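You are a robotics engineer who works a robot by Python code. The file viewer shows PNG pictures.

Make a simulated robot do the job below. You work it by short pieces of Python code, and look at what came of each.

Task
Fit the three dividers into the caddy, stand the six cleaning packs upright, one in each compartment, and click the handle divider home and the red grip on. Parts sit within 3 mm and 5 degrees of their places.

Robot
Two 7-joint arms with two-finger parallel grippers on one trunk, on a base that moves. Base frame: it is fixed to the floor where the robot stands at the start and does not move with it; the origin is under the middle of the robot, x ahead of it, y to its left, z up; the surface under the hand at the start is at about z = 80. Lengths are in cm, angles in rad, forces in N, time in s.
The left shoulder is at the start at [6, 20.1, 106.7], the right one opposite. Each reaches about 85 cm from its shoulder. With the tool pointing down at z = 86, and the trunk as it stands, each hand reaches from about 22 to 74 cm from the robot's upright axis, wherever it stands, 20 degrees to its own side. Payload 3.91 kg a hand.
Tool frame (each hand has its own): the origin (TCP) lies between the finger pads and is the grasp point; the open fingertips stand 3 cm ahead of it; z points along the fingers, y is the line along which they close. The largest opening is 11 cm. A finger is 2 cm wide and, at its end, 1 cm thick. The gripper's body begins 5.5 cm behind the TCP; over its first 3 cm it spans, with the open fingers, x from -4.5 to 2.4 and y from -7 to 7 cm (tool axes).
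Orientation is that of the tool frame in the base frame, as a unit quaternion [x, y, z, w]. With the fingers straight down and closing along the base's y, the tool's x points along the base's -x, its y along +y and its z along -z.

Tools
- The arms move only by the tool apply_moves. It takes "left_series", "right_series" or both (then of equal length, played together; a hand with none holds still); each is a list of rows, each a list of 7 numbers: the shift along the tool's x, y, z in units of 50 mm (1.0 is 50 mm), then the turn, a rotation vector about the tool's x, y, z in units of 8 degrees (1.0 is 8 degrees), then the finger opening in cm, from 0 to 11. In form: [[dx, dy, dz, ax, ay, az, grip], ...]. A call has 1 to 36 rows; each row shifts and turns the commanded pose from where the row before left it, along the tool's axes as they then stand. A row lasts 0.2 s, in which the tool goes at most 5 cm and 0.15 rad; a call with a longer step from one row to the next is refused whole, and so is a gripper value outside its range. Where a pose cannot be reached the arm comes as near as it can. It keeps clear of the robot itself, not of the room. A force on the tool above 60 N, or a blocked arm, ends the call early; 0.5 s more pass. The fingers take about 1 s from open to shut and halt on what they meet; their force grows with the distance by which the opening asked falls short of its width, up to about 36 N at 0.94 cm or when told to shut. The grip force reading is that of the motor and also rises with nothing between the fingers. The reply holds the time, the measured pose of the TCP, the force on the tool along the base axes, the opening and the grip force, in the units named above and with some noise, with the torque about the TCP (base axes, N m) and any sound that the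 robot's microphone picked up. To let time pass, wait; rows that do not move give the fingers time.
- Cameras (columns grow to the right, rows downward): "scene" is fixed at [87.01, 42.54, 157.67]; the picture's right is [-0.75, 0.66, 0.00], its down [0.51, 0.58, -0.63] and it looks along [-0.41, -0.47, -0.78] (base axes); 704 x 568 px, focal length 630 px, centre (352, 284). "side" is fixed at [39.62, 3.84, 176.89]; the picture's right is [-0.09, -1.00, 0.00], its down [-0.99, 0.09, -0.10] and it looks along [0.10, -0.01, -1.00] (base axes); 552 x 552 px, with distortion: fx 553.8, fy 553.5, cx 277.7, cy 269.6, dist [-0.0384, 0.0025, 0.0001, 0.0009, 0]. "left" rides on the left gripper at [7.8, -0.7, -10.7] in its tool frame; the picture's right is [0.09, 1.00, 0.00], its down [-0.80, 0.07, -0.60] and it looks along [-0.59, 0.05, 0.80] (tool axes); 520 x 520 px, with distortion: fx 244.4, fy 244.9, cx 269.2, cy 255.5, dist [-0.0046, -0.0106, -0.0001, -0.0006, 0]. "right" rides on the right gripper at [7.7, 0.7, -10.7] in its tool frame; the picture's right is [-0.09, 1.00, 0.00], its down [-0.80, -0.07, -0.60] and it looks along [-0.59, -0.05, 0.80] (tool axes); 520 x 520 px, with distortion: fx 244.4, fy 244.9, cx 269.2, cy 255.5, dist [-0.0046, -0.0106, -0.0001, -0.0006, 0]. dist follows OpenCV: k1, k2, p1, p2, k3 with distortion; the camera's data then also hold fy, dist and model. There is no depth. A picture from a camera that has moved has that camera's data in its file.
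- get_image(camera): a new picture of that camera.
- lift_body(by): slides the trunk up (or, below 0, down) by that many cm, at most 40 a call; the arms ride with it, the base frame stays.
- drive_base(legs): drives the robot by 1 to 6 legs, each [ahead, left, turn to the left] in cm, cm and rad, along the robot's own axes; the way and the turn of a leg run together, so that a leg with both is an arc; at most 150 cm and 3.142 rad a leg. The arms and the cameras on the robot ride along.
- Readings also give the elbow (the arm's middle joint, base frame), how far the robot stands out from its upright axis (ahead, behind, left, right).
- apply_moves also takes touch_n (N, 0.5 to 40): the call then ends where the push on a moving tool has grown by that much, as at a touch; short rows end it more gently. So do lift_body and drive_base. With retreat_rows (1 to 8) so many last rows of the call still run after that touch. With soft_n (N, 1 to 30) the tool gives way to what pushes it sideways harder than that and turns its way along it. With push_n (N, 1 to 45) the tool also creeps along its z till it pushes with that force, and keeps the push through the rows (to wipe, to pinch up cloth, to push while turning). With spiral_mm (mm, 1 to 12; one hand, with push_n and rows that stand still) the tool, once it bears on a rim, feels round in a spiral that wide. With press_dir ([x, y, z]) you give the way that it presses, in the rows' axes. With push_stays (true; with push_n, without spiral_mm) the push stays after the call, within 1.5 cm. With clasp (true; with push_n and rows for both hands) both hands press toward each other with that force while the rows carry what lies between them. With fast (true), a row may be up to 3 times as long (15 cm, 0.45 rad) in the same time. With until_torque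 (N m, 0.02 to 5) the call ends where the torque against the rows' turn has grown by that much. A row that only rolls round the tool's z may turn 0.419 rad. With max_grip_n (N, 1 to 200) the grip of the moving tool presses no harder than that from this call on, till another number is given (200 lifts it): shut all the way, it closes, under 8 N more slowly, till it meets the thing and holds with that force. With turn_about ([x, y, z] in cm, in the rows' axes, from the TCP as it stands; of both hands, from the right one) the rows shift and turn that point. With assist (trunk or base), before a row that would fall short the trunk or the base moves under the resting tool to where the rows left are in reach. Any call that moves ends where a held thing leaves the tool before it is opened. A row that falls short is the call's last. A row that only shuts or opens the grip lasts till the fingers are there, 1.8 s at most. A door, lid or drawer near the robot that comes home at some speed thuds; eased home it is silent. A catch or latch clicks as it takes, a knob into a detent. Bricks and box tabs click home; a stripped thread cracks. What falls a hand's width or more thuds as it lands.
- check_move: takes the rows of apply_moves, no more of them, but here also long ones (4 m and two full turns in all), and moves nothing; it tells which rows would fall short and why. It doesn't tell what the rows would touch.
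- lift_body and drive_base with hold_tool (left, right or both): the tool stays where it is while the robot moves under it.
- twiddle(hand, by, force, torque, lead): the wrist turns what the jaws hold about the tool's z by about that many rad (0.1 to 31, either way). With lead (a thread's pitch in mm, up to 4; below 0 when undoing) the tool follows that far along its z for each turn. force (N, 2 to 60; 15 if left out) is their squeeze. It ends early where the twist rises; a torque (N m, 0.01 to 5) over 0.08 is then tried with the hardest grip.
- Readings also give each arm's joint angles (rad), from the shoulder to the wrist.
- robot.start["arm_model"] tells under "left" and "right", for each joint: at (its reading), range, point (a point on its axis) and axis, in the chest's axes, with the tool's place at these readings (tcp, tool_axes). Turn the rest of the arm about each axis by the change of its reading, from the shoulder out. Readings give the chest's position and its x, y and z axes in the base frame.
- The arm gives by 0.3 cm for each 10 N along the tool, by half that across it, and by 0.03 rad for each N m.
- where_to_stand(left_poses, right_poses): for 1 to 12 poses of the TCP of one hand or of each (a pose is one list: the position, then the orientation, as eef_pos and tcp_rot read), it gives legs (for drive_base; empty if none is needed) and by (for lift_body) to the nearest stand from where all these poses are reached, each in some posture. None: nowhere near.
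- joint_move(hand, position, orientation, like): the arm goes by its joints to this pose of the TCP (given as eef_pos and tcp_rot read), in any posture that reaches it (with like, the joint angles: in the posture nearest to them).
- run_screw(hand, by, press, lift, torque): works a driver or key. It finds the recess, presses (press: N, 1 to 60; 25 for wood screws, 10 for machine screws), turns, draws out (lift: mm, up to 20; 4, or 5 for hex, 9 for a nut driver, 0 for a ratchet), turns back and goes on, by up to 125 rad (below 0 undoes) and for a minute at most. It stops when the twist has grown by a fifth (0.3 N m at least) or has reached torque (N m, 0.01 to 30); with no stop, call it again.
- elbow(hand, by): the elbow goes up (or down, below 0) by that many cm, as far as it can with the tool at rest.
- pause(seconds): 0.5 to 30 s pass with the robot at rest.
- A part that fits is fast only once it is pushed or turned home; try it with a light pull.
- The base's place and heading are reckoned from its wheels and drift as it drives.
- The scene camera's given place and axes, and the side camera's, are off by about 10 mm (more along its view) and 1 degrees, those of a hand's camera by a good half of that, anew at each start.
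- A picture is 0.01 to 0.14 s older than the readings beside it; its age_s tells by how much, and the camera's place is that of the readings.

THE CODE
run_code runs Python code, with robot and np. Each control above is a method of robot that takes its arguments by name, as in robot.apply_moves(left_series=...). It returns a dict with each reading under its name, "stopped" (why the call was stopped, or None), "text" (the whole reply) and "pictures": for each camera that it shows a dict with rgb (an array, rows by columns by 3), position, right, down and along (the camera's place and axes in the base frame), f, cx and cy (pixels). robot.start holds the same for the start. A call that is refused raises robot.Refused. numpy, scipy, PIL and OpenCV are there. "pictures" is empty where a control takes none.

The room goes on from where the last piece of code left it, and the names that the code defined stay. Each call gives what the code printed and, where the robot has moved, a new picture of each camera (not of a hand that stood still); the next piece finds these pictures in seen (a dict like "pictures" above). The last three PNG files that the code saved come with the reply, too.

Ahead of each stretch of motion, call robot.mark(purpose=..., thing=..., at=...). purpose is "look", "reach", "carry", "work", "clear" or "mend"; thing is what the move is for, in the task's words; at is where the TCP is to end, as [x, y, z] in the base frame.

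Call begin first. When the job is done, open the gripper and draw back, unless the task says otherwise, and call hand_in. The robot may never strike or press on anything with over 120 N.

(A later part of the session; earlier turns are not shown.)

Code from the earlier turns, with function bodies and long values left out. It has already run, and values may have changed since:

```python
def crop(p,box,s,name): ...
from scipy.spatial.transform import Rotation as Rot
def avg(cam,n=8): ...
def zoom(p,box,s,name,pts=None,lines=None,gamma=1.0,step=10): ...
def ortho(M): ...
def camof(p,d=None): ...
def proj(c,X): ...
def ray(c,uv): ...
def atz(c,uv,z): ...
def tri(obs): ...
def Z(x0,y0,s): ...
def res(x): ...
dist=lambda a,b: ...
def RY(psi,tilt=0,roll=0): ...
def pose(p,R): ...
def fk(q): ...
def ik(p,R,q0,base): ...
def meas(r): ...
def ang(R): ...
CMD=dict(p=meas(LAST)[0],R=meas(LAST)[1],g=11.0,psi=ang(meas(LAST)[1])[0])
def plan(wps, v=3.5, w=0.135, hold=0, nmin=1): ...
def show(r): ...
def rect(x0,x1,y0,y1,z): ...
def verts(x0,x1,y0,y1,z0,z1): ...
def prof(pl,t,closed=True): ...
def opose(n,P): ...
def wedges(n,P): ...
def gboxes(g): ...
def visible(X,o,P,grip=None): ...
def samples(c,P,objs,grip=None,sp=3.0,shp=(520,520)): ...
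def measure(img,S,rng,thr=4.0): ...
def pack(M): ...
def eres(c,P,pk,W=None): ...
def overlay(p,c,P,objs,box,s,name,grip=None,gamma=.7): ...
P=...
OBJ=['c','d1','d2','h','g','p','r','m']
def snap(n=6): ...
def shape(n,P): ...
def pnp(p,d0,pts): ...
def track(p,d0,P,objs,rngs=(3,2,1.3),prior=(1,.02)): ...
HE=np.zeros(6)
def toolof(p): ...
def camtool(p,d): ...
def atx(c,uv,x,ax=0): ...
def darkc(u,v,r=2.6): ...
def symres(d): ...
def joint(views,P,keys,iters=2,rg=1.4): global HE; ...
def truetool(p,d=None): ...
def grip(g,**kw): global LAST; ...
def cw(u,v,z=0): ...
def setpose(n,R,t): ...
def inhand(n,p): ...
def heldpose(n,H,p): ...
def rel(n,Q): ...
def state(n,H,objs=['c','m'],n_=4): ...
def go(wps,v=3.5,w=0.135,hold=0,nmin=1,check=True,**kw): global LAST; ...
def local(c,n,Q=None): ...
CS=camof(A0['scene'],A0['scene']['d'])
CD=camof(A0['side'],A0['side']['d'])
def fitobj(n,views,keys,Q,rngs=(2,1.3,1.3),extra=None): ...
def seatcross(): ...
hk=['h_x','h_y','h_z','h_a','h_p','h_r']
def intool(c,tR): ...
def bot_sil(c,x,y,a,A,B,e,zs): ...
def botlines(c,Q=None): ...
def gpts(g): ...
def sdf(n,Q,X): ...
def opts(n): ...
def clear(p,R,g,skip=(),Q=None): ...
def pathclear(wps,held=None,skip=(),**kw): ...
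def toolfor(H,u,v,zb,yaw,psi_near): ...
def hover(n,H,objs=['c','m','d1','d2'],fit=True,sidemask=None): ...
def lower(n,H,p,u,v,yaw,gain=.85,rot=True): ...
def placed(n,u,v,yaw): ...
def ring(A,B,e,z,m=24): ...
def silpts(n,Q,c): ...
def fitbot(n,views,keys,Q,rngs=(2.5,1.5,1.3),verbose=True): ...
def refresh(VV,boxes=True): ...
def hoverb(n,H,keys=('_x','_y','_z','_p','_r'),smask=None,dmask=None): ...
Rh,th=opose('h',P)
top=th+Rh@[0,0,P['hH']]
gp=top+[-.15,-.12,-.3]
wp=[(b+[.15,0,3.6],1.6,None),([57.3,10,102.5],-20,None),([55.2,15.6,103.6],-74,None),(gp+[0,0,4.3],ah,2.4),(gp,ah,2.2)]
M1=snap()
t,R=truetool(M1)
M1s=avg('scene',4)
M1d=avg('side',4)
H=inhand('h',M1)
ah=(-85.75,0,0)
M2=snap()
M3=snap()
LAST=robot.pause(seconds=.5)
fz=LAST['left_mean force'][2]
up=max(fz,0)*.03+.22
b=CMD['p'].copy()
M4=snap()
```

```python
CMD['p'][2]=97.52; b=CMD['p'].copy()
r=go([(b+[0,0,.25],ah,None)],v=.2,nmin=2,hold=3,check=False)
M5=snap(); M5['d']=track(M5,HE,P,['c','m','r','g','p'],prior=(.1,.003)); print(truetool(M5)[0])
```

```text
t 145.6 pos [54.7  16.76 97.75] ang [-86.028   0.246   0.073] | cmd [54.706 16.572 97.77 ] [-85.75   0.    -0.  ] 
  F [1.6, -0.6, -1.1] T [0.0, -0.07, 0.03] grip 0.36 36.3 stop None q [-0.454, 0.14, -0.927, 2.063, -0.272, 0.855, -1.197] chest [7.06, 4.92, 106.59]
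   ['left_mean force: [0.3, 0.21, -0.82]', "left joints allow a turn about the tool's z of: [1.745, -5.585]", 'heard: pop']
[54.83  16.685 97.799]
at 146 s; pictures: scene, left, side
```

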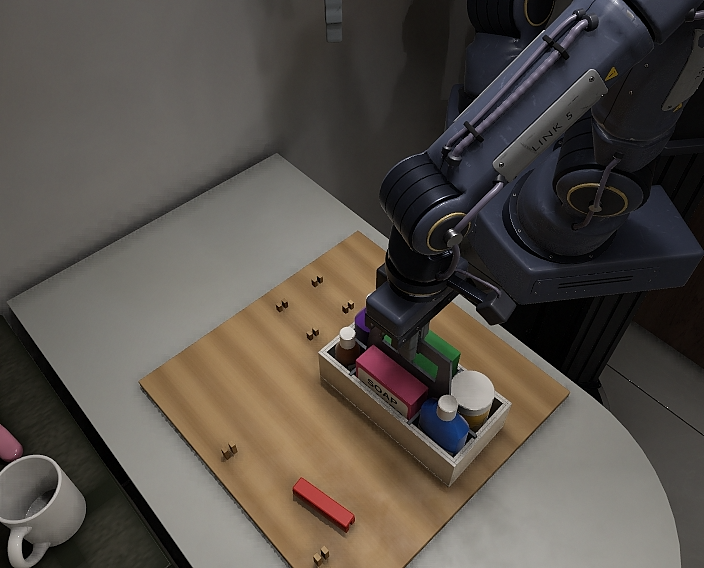

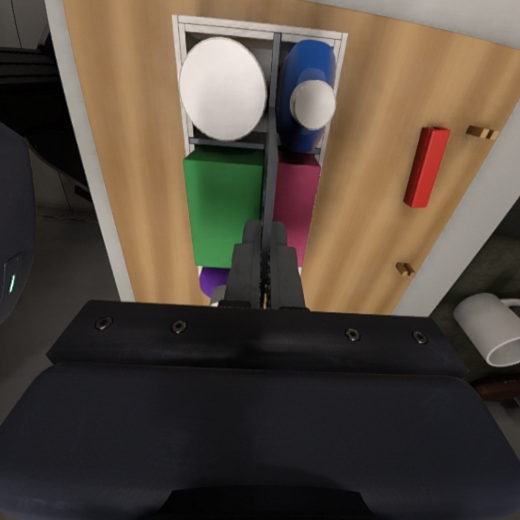

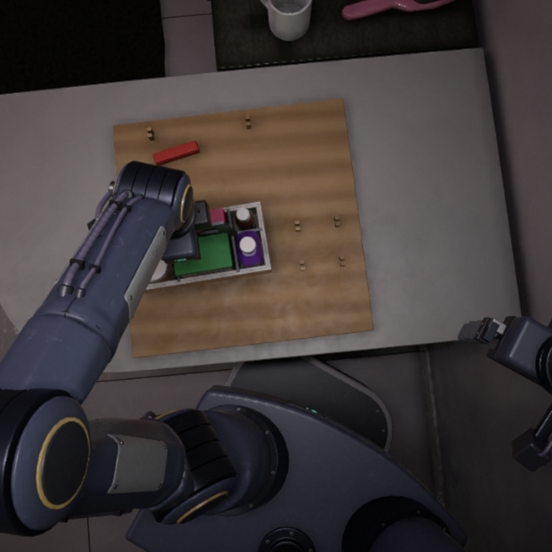

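```python
b=CMD['p'].copy()
robot.mark(purpose='work',thing='handle divider',at=[float(b[0]),float(b[1]),97.4])
r=go([(b+[.02,0,1.3],ah,None),(b+[.02,0,-.1],ah,None)],v=.45,check=False)
LAST=robot.apply_moves(left_series=[[0]*7]*6,push_n=32); show(LAST)
M6=snap(); M6['d']=track(M6,HE,P,['c','m','r','g','p'],prior=(.1,.003)); print(truetool(M6)[0])
def hfit(p):
    s=avg('scene',6); d=avg('side',6)
    for q in (s,d): q['tool']=truetool(p); q['g']=p['g']
    d['mask']=lambda u,v:u<215
    F=fitobj('h',[(p,camof(p,p['d'])),(s,CS),(d,CD)],hk,P); print('handle',rel('h',{**P,**F})); return F
F=hfit(M6)
```

```text
t 147.5 pos [54.86 16.55 97.72] ang [-86.274   0.407   0.068] | cmd [54.726 16.572 97.67 ] [-85.75   0.    -0.  ] 
  F [-0.1, 1.8, -0.4] T [0.17, 0.02, 0.01] grip 0.36 36.5 stop None q [-0.449, 0.147, -0.92, 2.058, -0.271, 0.859, -1.199] chest [7.05, 4.94, 106.59]
   ["left joints allow a turn about the tool's z of: [1.745, -5.585]"]
t 148.9 pos [54.93 16.72 97.43] ang [-86.19    0.24   -0.089] | cmd [54.726 16.572 97.67 ] [-85.75   0.    -0.  ] 
  F [-3.0, 3.7, 28.8] T [0.04, 0.03, -0.02] grip 0.36 36.1 stop None q [-0.428, 0.161, -0.916, 2.059, -0.253, 0.836, -1.22] chest [6.9, 4.94, 106.83]
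   ['left_mean force: [-2.35, 3.82, 23.29]', "left joints allow a turn about the tool's z of: [1.92, -5.411]", 'heard: snap']
[54.878 16.715 97.43 ]
handle (array([ 1.126, -0.032,  0.697]), array([-90.018,  -0.096,  -0.115]))
at 149 s; pictures: scene, left, side
```

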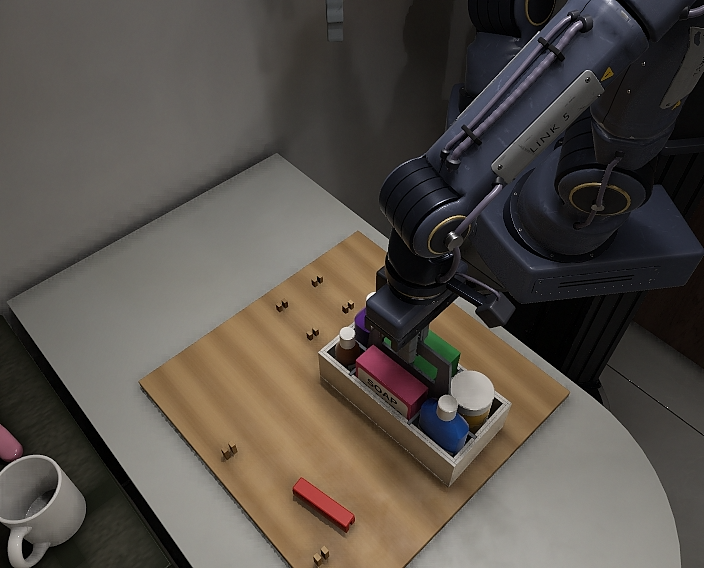

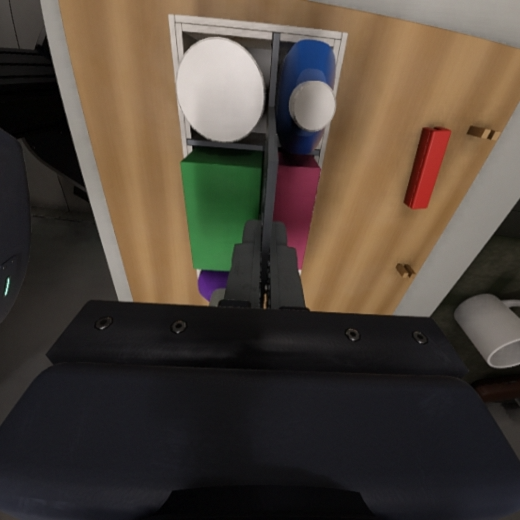

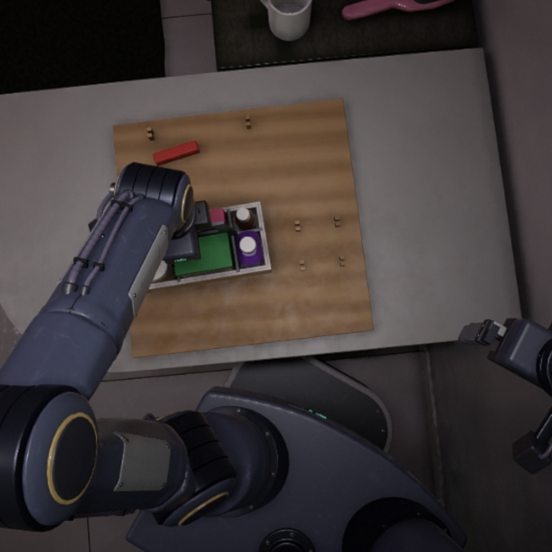

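```python
def upby(d,n=1,hold=3,g=0):
    global LAST
    LAST=robot.apply_moves(left_series=[[0,0,-d/5/n,0,0,0,g]]*n+[[0,0,0,0,0,0,g]]*hold)
    heard=[l for l in LAST['text'].split('\n') if l.startswith('heard')]
    print('up',round(d,2),'F',LAST['left_mean force'],'z',LAST['left_eef_pos'][2],round(float(toolof(LAST['pictures']['left'])[0][2]),2) if 'left' in LAST['pictures'] else '',heard,LAST['stopped']); return LAST['left_mean force'][2],heard
def pulltest(first,target=-4.0):
    f,h=upby(first,4); tot=first
    for i in range(5):
        if h or f<target: break
        d=float(np.clip((f+3)*.035,.09,.3)); f,h=upby(d); tot+=d
    return f,h,tot
print(pulltest(1.15))
M7=snap(); M7['d']=track(M7,HE,P,['c','m','r','g','p'],prior=(.1,.003)); print(truetool(M7)[0]); F=hfit(M7)
```

```text
up 1.15 F [-0.99, 3.55, -3.51] z 97.44  [] None
up 0.09 F [-0.44, 2.44, -6.45] z 97.44  [] None
(-6.45, [], 1.24)
[54.865 16.719 97.42 ]
handle (array([ 1.125, -0.044,  0.678]), array([-90.067,  -0.08 ,  -0.055]))
at 151 s; pictures: scene, side
```

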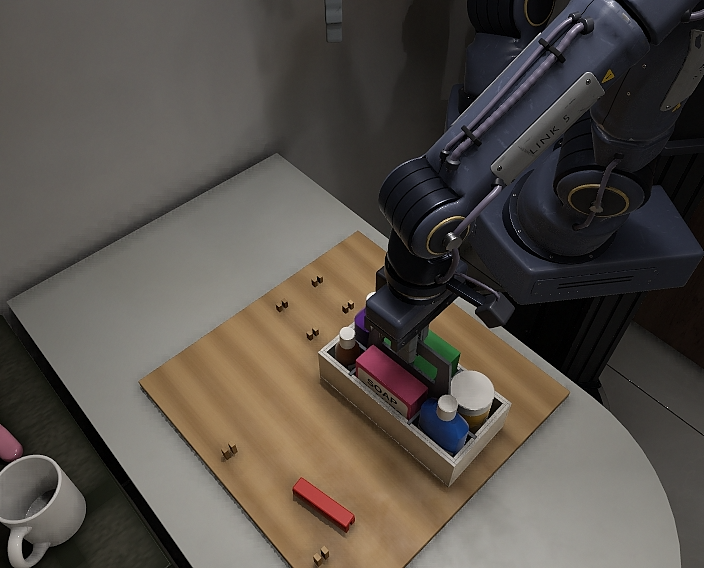

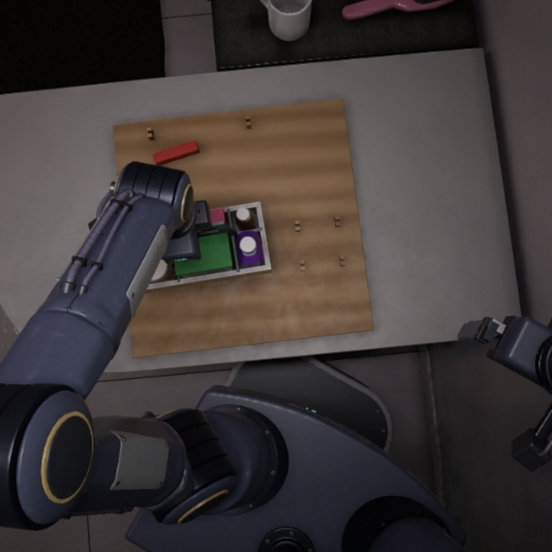

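```python
f,h=upby(.12)
M8=snap(); M8['d']=track(M8,HE,P,['m','r'],prior=(.1,.003)); print(truetool(M8)[0])
M8['d']=track(M8,HE,P,['c','m','r','g','p'],prior=(.1,.003)); print(truetool(M8)[0]); F=hfit(M8)
```

```text
up 0.12 F [-0.26, 1.25, -0.81] z 97.62  ['heard: pop'] None
[54.848 16.62  97.811]
[54.897 16.625 97.748]
handle (array([ 1.14 , -0.034,  0.992]), array([-90.067,   0.265,  -0.094]))
at 152 s; pictures: scene, left, side
```

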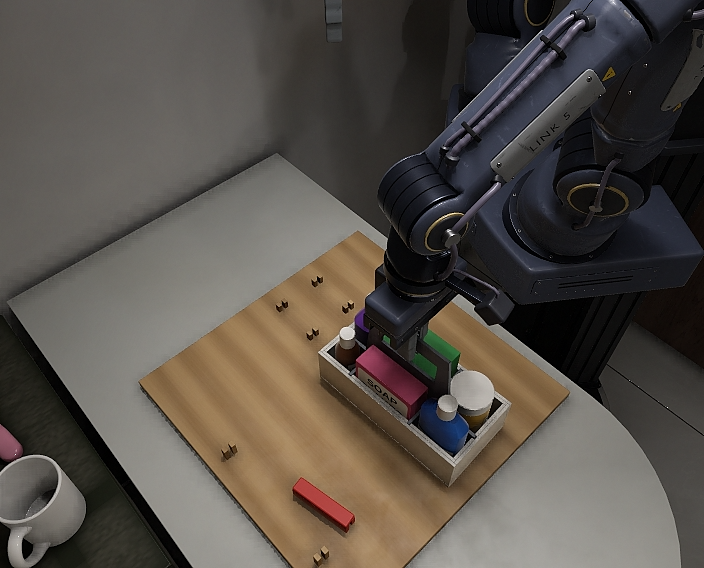

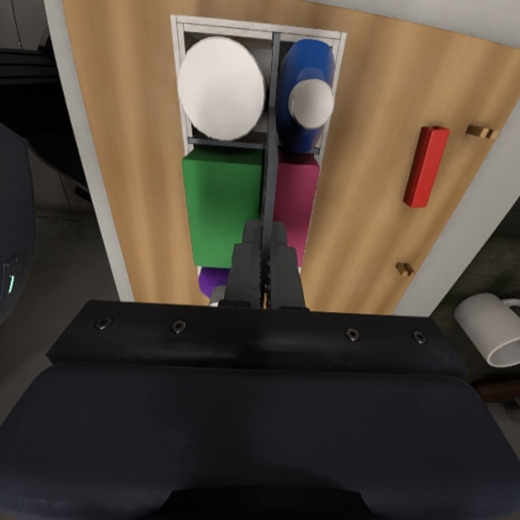

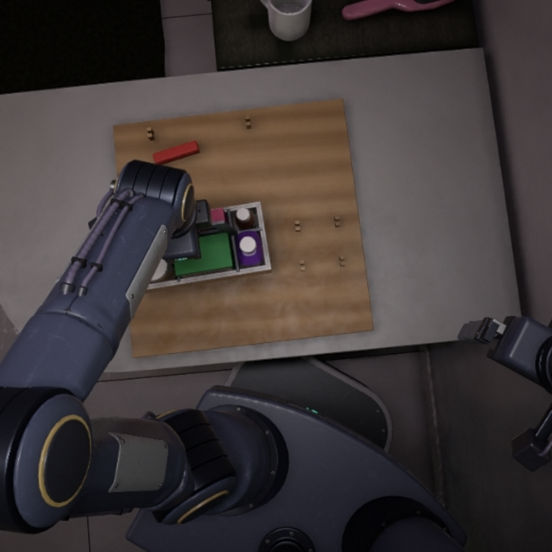

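```python
CMD['p'][2]=97.76; b=CMD['p'].copy()
robot.mark(purpose='mend',thing='handle divider',at=[float(b[0]),float(b[1]),97.4])
r=go([(b+[0,0.03,1.3],ah,None),(b+[0,0.06,-.1],ah,None)],v=.45,check=False)
LAST=robot.apply_moves(left_series=[[0]*7]*6,push_n=38); show(LAST)
M9=snap(); M9['d']=track(M9,HE,P,['c','m','r','g','p'],prior=(.1,.003)); print(truetool(M9)[0]); F=hfit(M9)
```

```text
t 154.1 pos [54.93 16.78 97.53] ang [-86.19   -0.005  -0.162] | cmd [54.726 16.632 97.66 ] [-85.75   0.    -0.  ] 
  F [0.0, 0.5, -2.0] T [0.12, 0.03, 0.0] grip 0.36 36.4 stop None q [-0.435, 0.14, -0.909, 2.065, -0.272, 0.848, -1.201] chest [7.05, 4.96, 106.77]
   ["left joints allow a turn about the tool's z of: [1.745, -5.585]"]
t 155.6 pos [54.92 16.61 97.38] ang [-86.111   0.073  -0.246] | cmd [54.726 16.632 97.66 ] [-85.75   0.    -0.  ] 
  F [-4.0, 3.3, 35.3] T [0.18, 0.11, 0.02] grip 0.36 36.3 stop None q [-0.419, 0.159, -0.906, 2.061, -0.257, 0.833, -1.216] chest [6.89, 4.94, 106.62]
   ['left_mean force: [-1.95, 3.17, 27.83]', "left joints allow a turn about the tool's z of: [1.92, -5.411]", 'heard: snap']
[54.868 16.713 97.421]
handle (array([ 1.109, -0.034,  0.667]), array([-90.051,  -0.015,  -0.134]))
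at 156 s; pictures: scene, left, side
```

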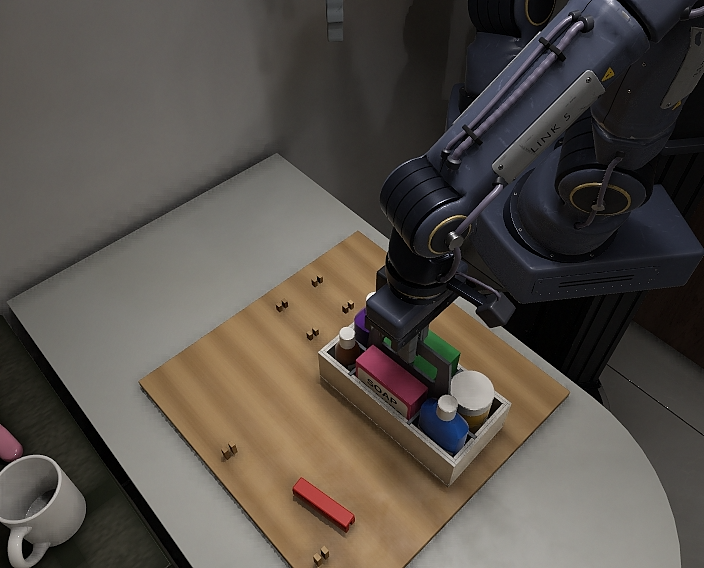

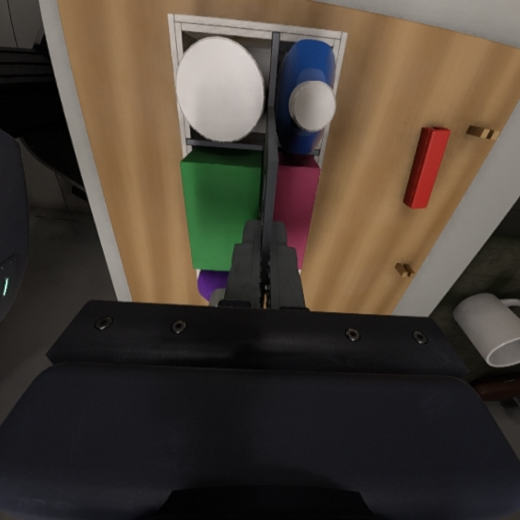

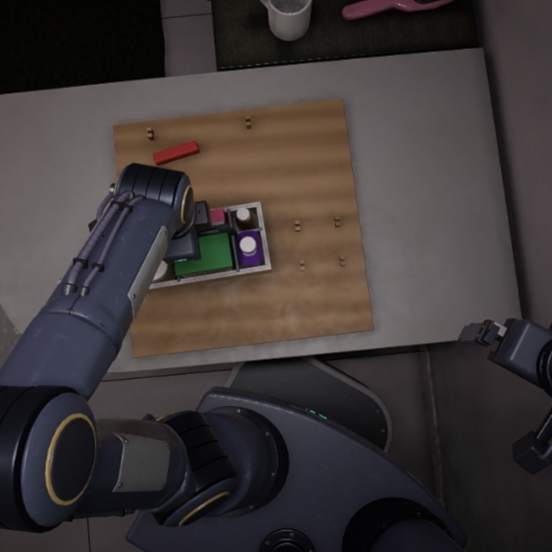

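```python
robot.mark(purpose='work',thing='handle divider',at=[float(b[0]),float(b[1]),97.5])
f,h,tot=pulltest(1.3,target=-2.6); print(f,h,tot)
M10=snap(); M10['d']=track(M10,HE,P,['c','m','r','g','p'],prior=(.1,.003)); print(truetool(M10)[0]); F=hfit(M10)
```

```text
up 1.3 F [0.61, 0.1, -4.58] z 97.39  [] None
-4.58 [] 1.3
[54.86  16.694 97.41 ]
handle (array([1.12 , 0.005, 0.663]), array([-90.033,   0.164,  -0.063]))
at 157 s; pictures: scene, side
```

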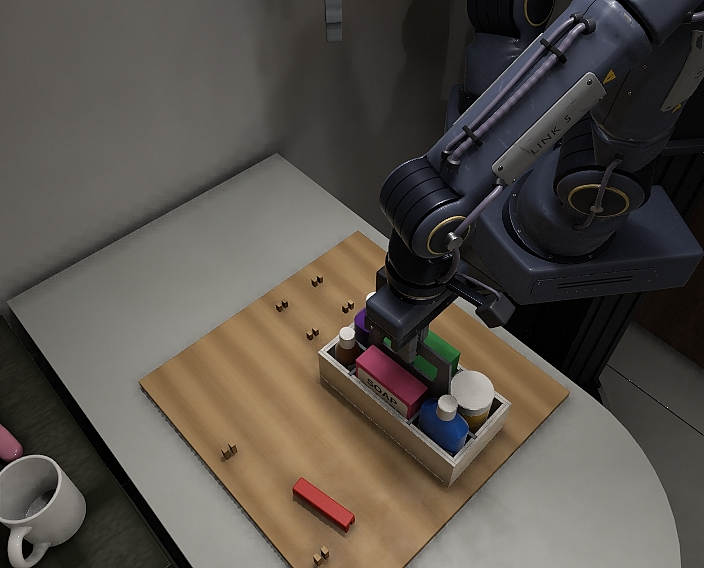

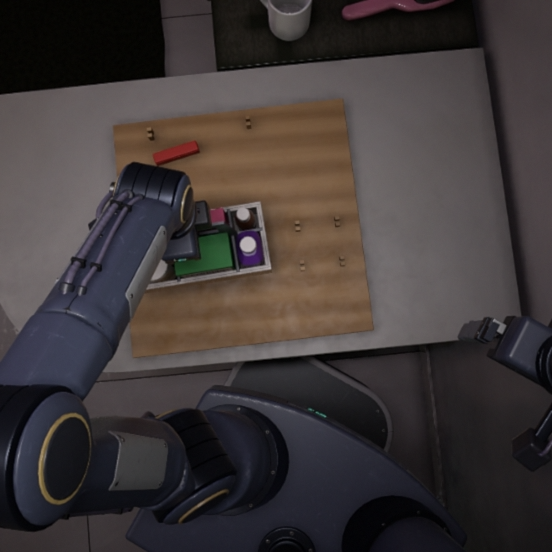

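```python
P.update(F)
robot.mark(purpose='clear',thing='handle divider',at=[54.86,16.7,102])
LAST=robot.apply_moves(left_series=[[0,0,.14/5,0,0,0,2.4],[0,0,0,0,0,0,2.4],[0,0,0,0,0,0,2.4]]); CMD['g']=2.4; show(LAST)
assert LAST['left_grip_width']>2 and 'heard' not in LAST['text']
q=snap(); q['d']=track(q,HE,P,['c','m','r','g','p'],prior=(.1,.003)); t,R=truetool(q); print(t,ang(R)); F=hfit(q); P.update(F)
CMD['p']=t-[.1,.08,0]; b=CMD['p'].copy()
ar=(P['r_a']-180+.3,0,0); gp=np.array([P['r_x'],P['r_y'],P['zm']+3.3])
wp=[(b+[0,0,4.3],ah,None),([61,17.8,102.6],-83,3.2),([70,19.5,96],-78,3.4),(gp+[0,0,6],ar,3.4),(gp+[0,0,2.6],ar,3.4)]
assert pathclear(wp,v=3)>.3
robot.mark(purpose='reach',thing='red grip',at=list(map(float,gp)))
r=go(wp,v=3)
R1=snap(); R1['d']=track(R1,HE,P,['c','m','r','p','h'],prior=(.1,.003)); t,R=truetool(R1); print(t,ang(R),gp); H=inhand('r',R1); print(H)
overlay(R1,camof(R1,R1['d']),P,OBJ,(0,0,520,320),2.6,'c.png',grip=(*R1['tool'],3.4))
```

```text
t 157.8 pos [54.87 16.58 97.34] ang [-86.19    0.162  -0.005] | cmd [54.726 16.632 97.66 ] [-85.75   0.    -0.  ] 
  F [0.7, -0.4, 0.8] T [0.04, 0.04, -0.02] grip 2.44 0.0 stop None q [-0.422, 0.148, -0.902, 2.066, -0.265, 0.838, -1.204] chest [7.16, 4.95, 106.7]
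   ['left_mean force: [0.53, 0.02, -0.27]', "left joints allow a turn about the tool's z of: [1.92, -5.585]"]
[54.838 16.669 97.381] [-86.248   0.243   0.106]
handle (array([ 1.081, -0.029,  0.672]), array([-90.24 ,   0.001,  -0.175]))
13 rows; clearance {'h': (0.73, 2), 'r': (1.17, 12)}
t 161.0 pos [71.8  19.64 86.79] ang [-77.498  -0.072   0.089] | cmd [71.585 19.839 86.867] [-77.255   0.     -0.   ] 
  F [-0.2, -0.4, 0.0] T [-0.01, -0.02, 0.0] grip 3.36 0.1 stop None q [0.161, 0.759, -0.702, 1.464, 0.255, 0.836, -1.564] chest [7.22, 4.94, 106.65]
   ["left joints allow a turn about the tool's z of: [2.094, -5.061]"]
[71.884 19.755 86.824] [-77.87    0.055   0.101] [71.585 19.839 84.267]
(array([[ 1.   , -0.005,  0.001],
       [-0.005, -1.   , -0.002],
       [ 0.001,  0.002, -1.   ]]), array([ 0.14 , -0.264,  5.858]))
at 161 s; pictures: scene, left, side, c.png
```

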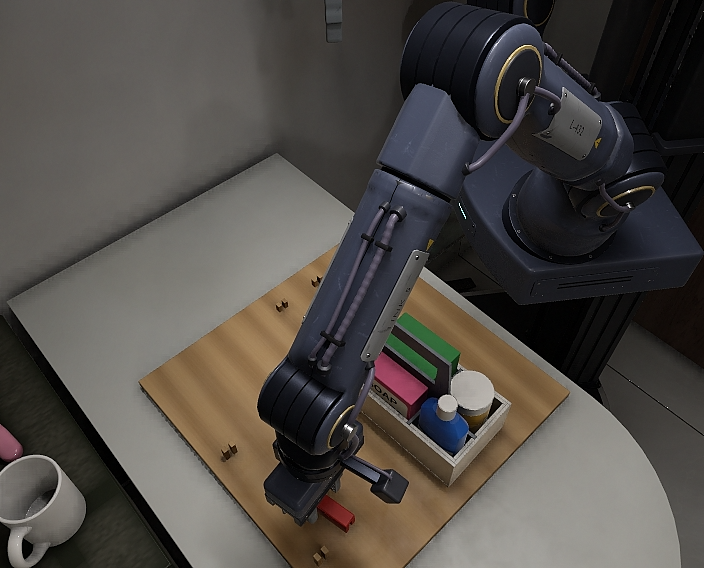

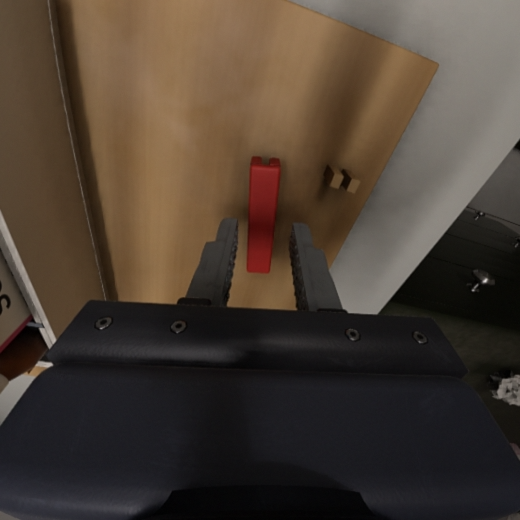

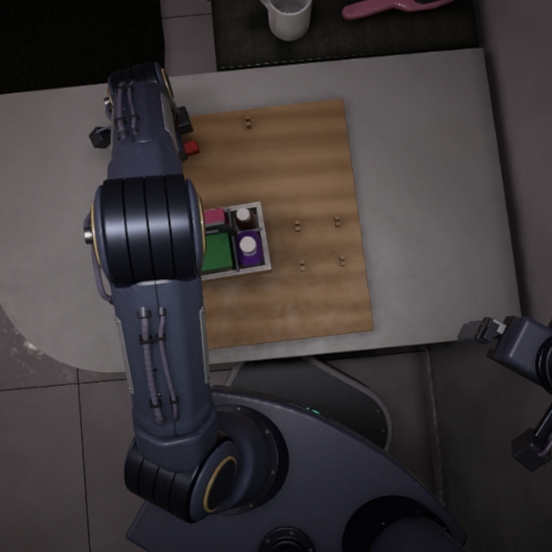

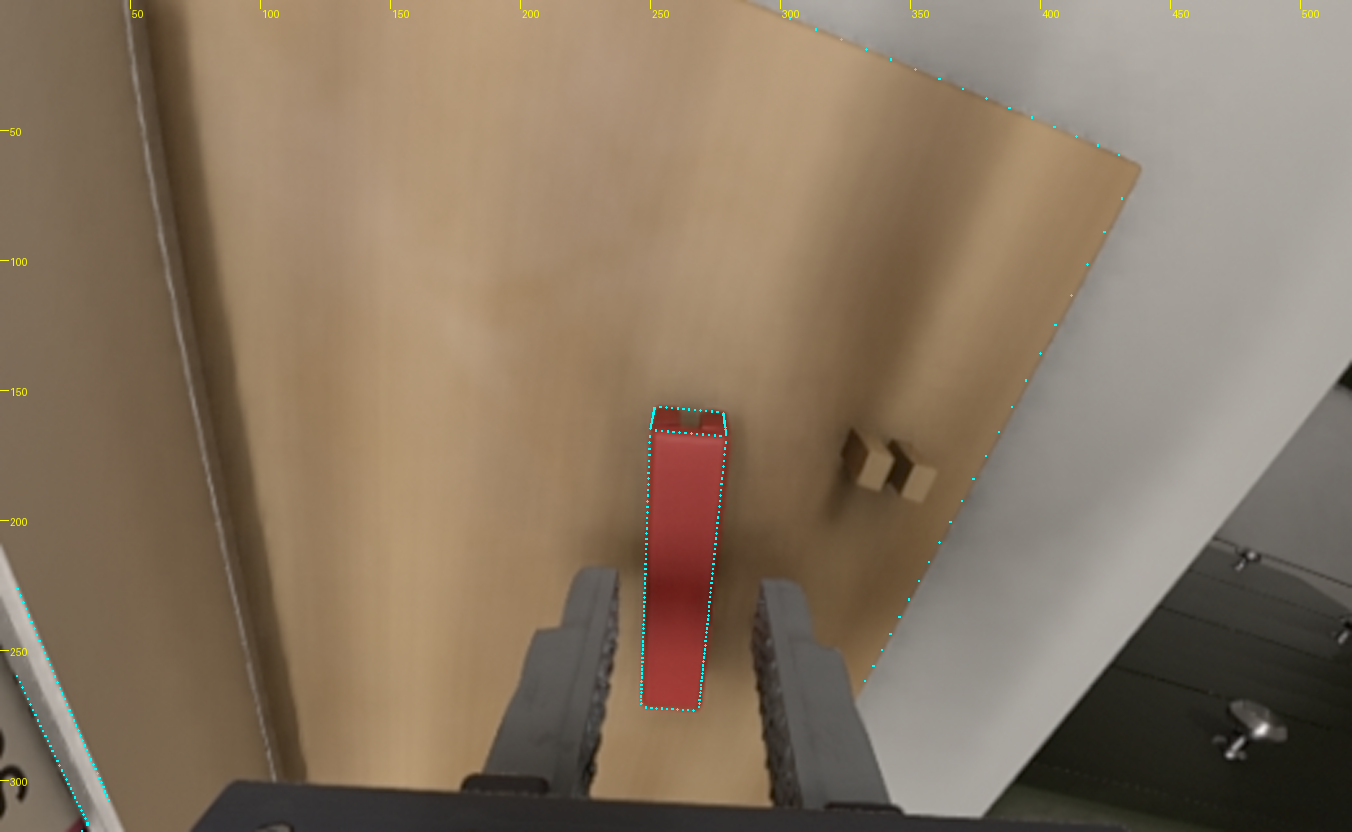

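```python
ar=(ar[0]+.2,0,0)
r=go([(gp+[-.28,.08,.04],ar,3)],v=1.2)
grip(0)
R2=snap(); R2['d']=track(R2,HE,P,['c','m','r'],prior=(.08,.002)); Hm=inhand('r',R2); print(Hm)
assert 1.4<LAST['left_grip_width']<1.9
H=(np.diag([1.,-1,-1]),np.array([Hm[1][0],0,Hm[1][2]]))
Rh,th=opose('h',P); top=th+Rh@[0,0,P['hH']]; print(top)
ah=(-85.7,0,0); tg=top+[-.2,-.05,.5]-RY(*ah)@H[1]; b=CMD['p'].copy()
wp=[(b+[0,0,5],ar,None),([67.5,19,99.5],-79.5,None),([57.5,17.1,104],-85,None),(tg+[0,0,1.2],ah,None),(tg,ah,None)]
assert pathclear(wp,held=('r',H),v=3)>.3
robot.mark(purpose='carry',thing='red grip',at=[float(tg[0]),float(tg[1]),99.7])
r=go(wp,v=3)
R3,Q=state('r',H,['c','m','g','p']); s=avg('scene',6); d=avg('side',6); tt=truetool(R3)
for q in (s,d): q['tool']=tt; q['g']=1.7
d['mask']=lambda u,v:u<200
VV=[(R3,camof(R3,R3['d'])),(s,CS),(d,CD)]; rk=['r'+k for k in('_x','_y','_z','_a','_p','_r')]
def relh(Q):
    Rh,th=opose('h',Q); Rr,tr=opose('r',Q); return Rh.T@(tr-th)-[0,0,P['hH']],Rot.from_matrix(Rh.T@Rr@np.diag([-1,-1,1.])).as_euler('ZYX',degrees=True)
print(relh(Q)); Q.update(fitobj('h',VV,hk,Q)); print(rel('h',Q),relh(Q)); Q2={**Q,**fitobj('r',VV,rk,Q)}; print(relh(Q2))
overlay(R3,VV[0][1],Q,['r','h'],(225,90,305,230),9,'a.png',grip=(*tt,1.7),gamma=.55)
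overlay(s,CS,Q,['r','h'],(360,280,470,390),10,'b.png',grip=(*tt,1.7))
overlay(d,CD,Q,['r','h'],(170,190,270,260),12,'c.png',grip=(*tt,1.7))
```

```text
t 162.3 pos [71.45 19.88 84.23] ang [-77.499   0.018   0.161] | cmd [71.305 19.919 84.307] [-77.055   0.     -0.   ] 
  F [0.1, 0.1, -0.5] T [-0.01, -0.01, 0.02] grip 3.03 0.0 stop None q [0.199, 0.799, -0.672, 1.477, 0.272, 0.778, -1.581] chest [7.22, 4.94, 106.65]
   ["left joints allow a turn about the tool's z of: [2.094, -5.061]"]
t 163.1 pos [71.4  19.88 84.23] ang [-77.499   0.161  -0.018] | cmd [71.305 19.919 84.307] [-77.055   0.     -0.   ] 
  F [0.2, -0.5, 0.0] T [0.0, 0.01, -0.01] grip 1.7 36.4 stop None q [0.195, 0.799, -0.675, 1.48, 0.271, 0.775, -1.574] chest [7.22, 4.95, 106.65]
   ['left_mean force: [0.03, 0.01, -0.01]', "left joints allow a turn about the tool's z of: [2.094, -5.061]"]
(array([[ 1.   ,  0.003,  0.001],
       [ 0.003, -1.   , -0.001],
       [ 0.001,  0.001, -1.   ]]), array([-0.175, -0.004,  3.236]))
[54.872 16.637 97.844]
13 rows; clearance {'h': (0.85, 12), 'held-h': (0.5, 12)}
t 166.1 pos [ 54.75  16.92 101.45] ang [-86.028   0.073  -0.246] | cmd [ 54.659  16.762 101.58 ] [-85.7   0.   -0. ] 
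  F [-0.6, -0.4, -0.8] T [0.01, 0.0, 0.01] grip 1.7 35.7 stop None q [-0.485, 0.019, -0.869, 2.014, -0.37, 1.007, -1.103] chest [7.11, 4.96, 106.78]
   ["left joints allow a turn about the tool's z of: [1.92, -4.014]"]
rel (array([ 1.062,  0.167, 17.266]), array([89.879, -0.172, -0.088])) tool [ 54.773  16.993 101.469] [-86.114   0.172  -0.088] d [-0.039 -0.027  0.067] [-0.241 -2.339 -1.829]
(array([-0.197, -0.071,  0.388]), array([0.119, 0.171, 0.263]))
(array([ 1.121, -0.045,  0.66 ]), array([-90.02 ,  -0.022,  -0.032])) (array([-0.206, -0.068,  0.4  ]), array([-0.101,  0.193,  0.12 ]))
(array([-0.204, -0.117,  0.403]), array([ 0.288,  0.47 , -2.021]))
at 166 s; pictures: scene, left, side, a.png, b.png, c.png
```

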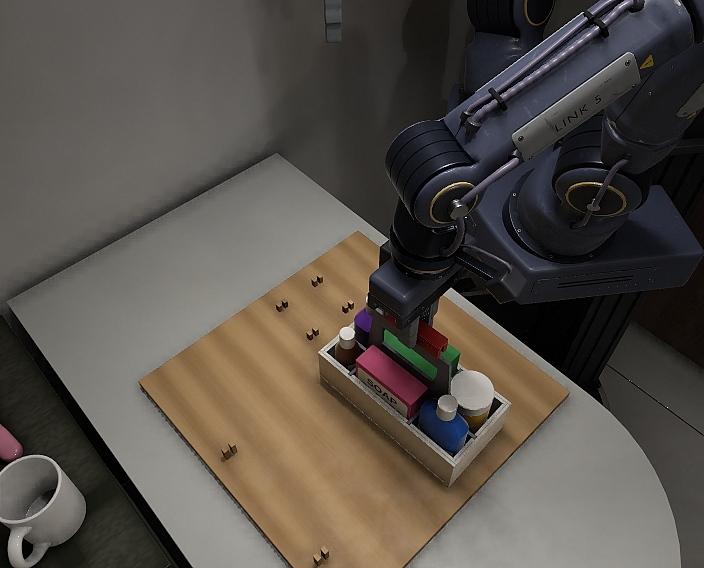

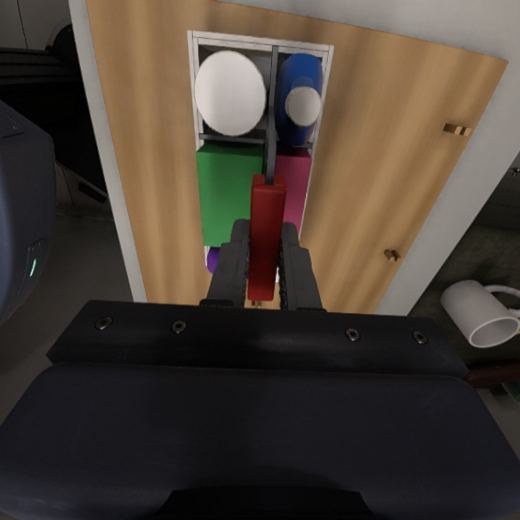

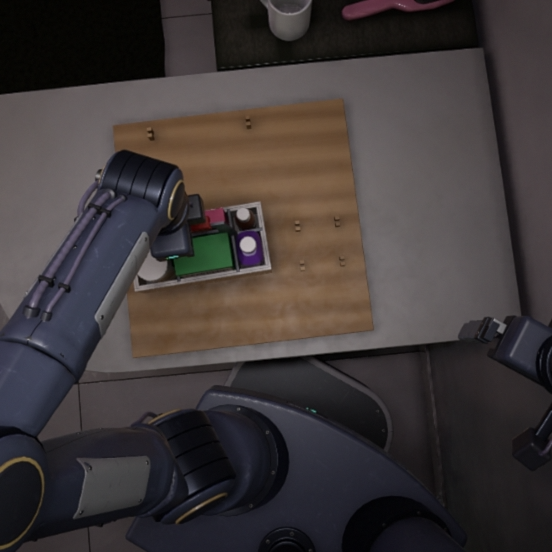

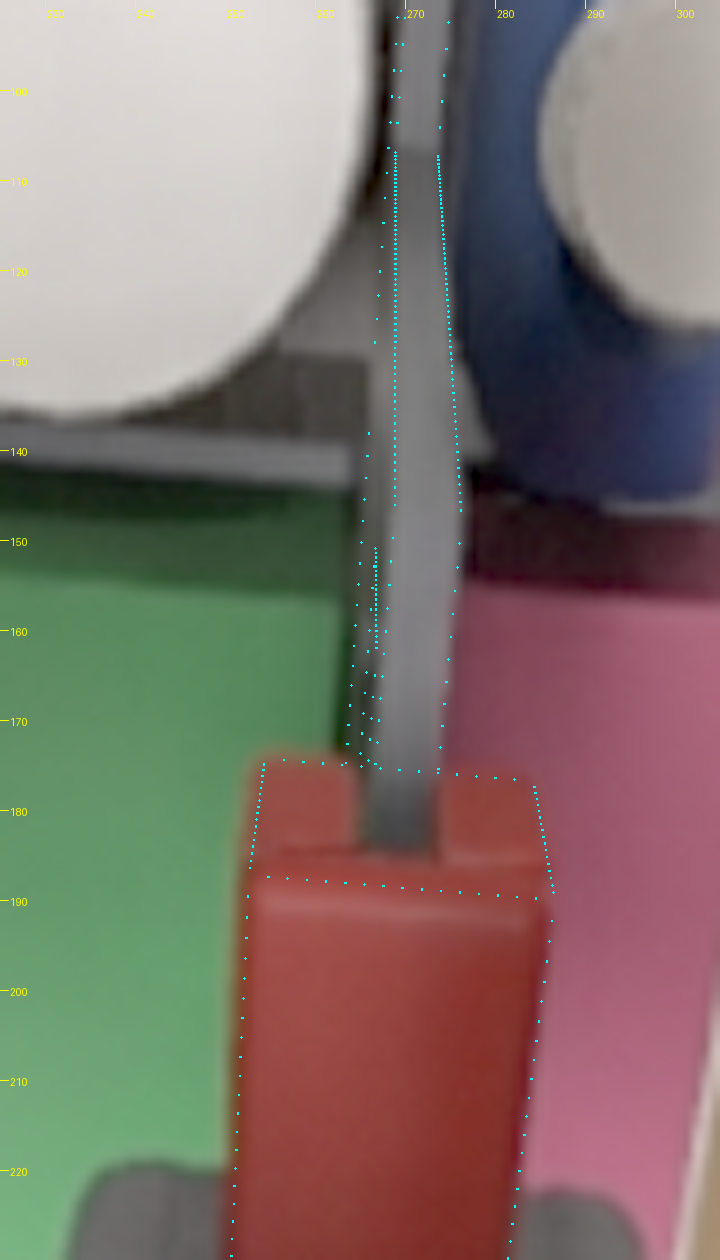

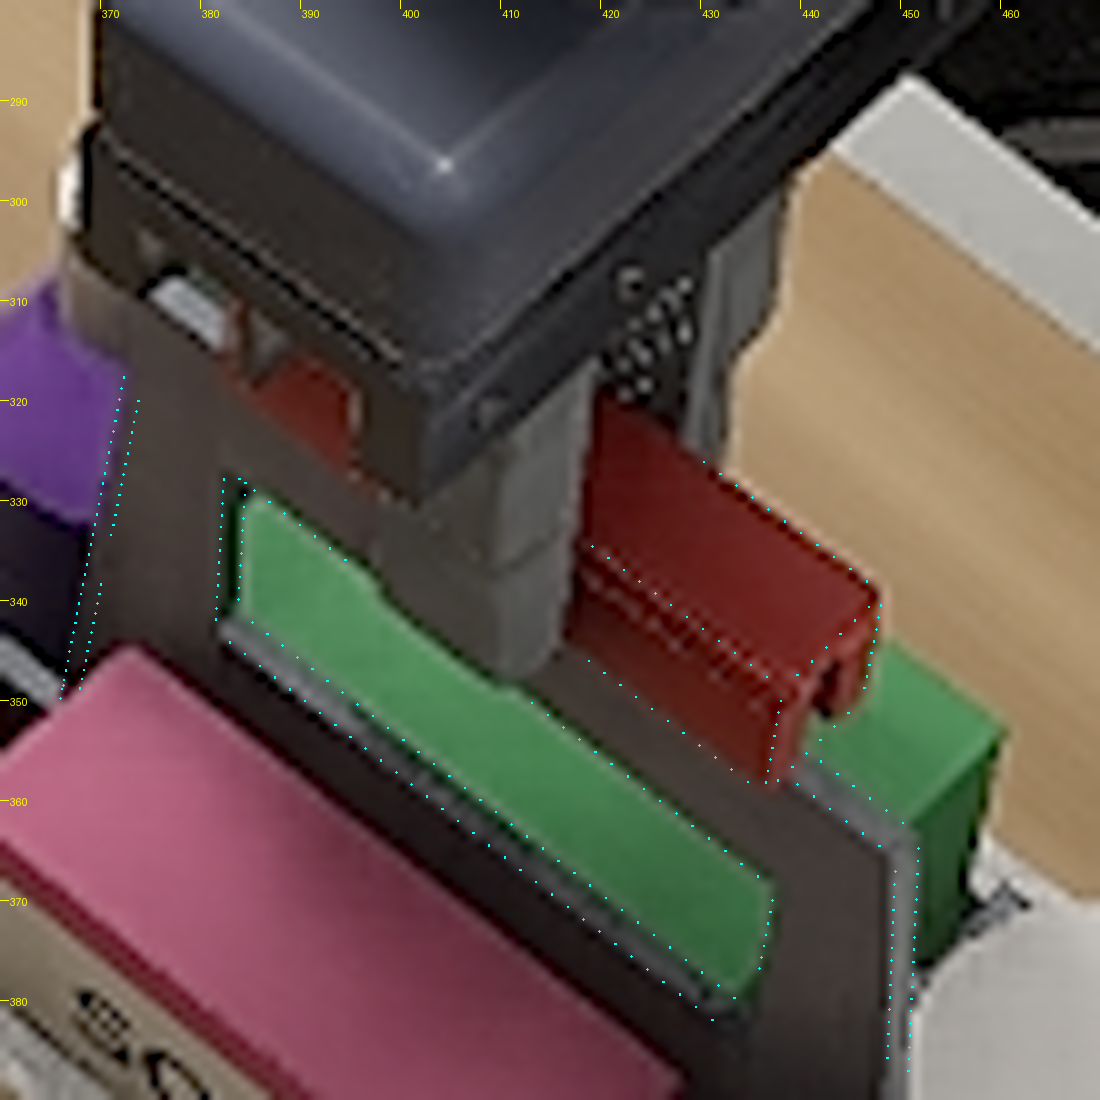

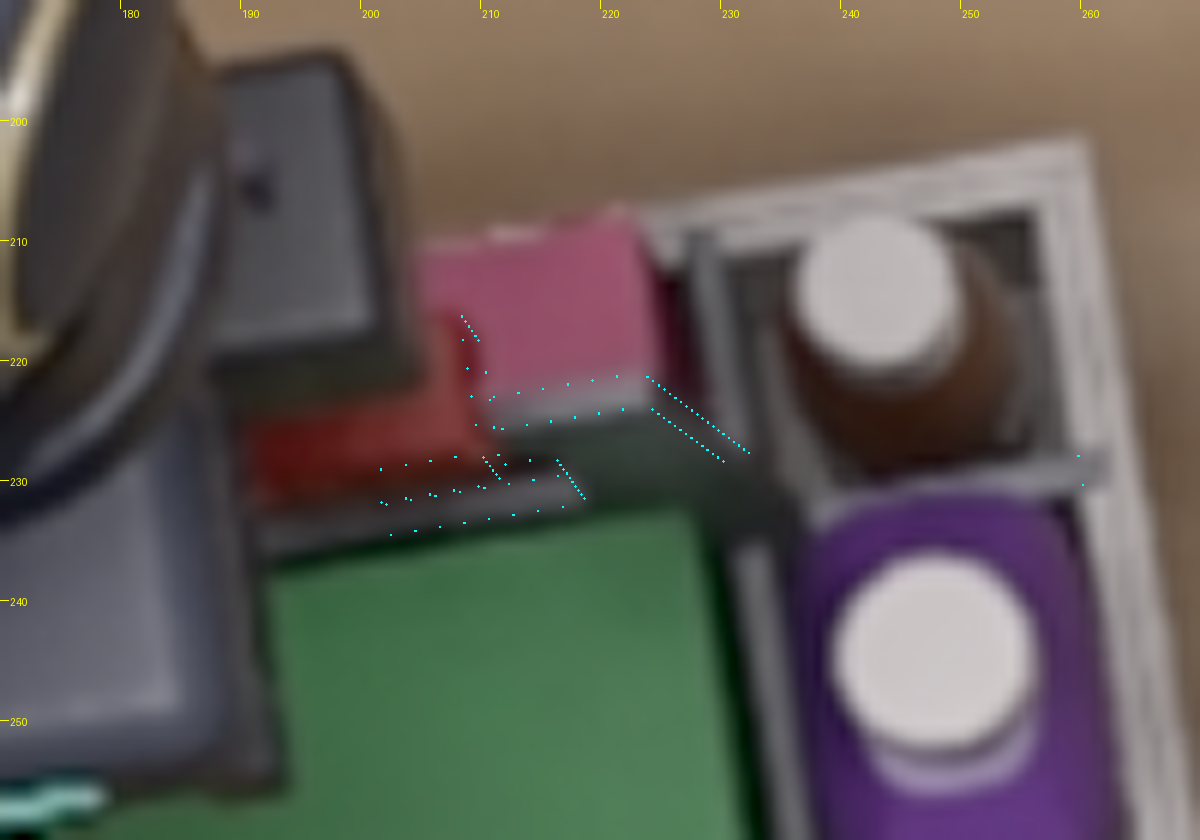

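```python
P.update({k:Q[k] for k in hk})
b=CMD['p']+[.1,-.21,0]
r=go([(b+[0,0,-.03],ah,None),(b+[0,0,-.25],ah,None),(b+[0,0,-2.3],ah,None)],v=.18,touch_n=4)
def redstate():
    p,Q=state('r',H,['c','m','g','p']); s=avg('scene',6); d=avg('side',6); tt=truetool(p)
    for q in (s,d): q['tool']=tt; q['g']=1.7
    d['mask']=lambda u,v:u<200
    VV=[(p,camof(p,p['d'])),(s,CS),(d,CD)]; Q.update(fitobj('h',VV,hk,Q)); print('handle',rel('h',Q),'red',relh(Q))
    overlay(p,VV[0][1],Q,['r','h'],(225,90,305,230),7,'a.png',grip=(*tt,1.7),gamma=.55)
    overlay(s,CS,Q,['r','h'],(360,280,470,390),8,'b.png',grip=(*tt,1.7))
    return p,Q
R4,Q=redstate()
```

```text
t 169.8 pos [54.8  16.76 99.49] ang [-85.866   0.     -0.   ] | cmd [54.759 16.552 99.49 ] [-85.7   0.   -0. ] 
  F [0.1, 2.5, -0.8] T [0.03, 0.05, -0.04] grip 1.7 36.3 stop stopped in row 16 (left hand): the force on the tool changed by as much as was asked; the commanded pose now lies on the row's line, as far along as the tool got q [-0.447, 0.084, -0.878, 2.04, -0.323, 0.925, -1.147] chest [7.11, 5.0, 106.78]
   ["left joints allow a turn about the tool's z of: [1.92, -5.585]", 'heard: snap', "stopped in row 16 (left hand): the force on the tool changed by as much as was asked; the commanded pose now lies on the row's line, as far along as the tool got"]
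rel (array([ 1.114, -0.069, 15.252]), array([89.845, -0.211,  0.07 ])) tool [54.851 16.76  99.455] [-86.149   0.211   0.07 ] d [-0.04  -0.021  0.004] [ 0.683 -2.437 -0.408]
handle (array([ 1.11 , -0.04 ,  0.641]), array([-90.046,  -0.004,  -0.08 ])) red (array([ 0.03 , -0.016, -1.594]), array([-0.109,  0.215,  0.01 ]))
at 170 s; pictures: scene, left, side, a.png, b.png
```

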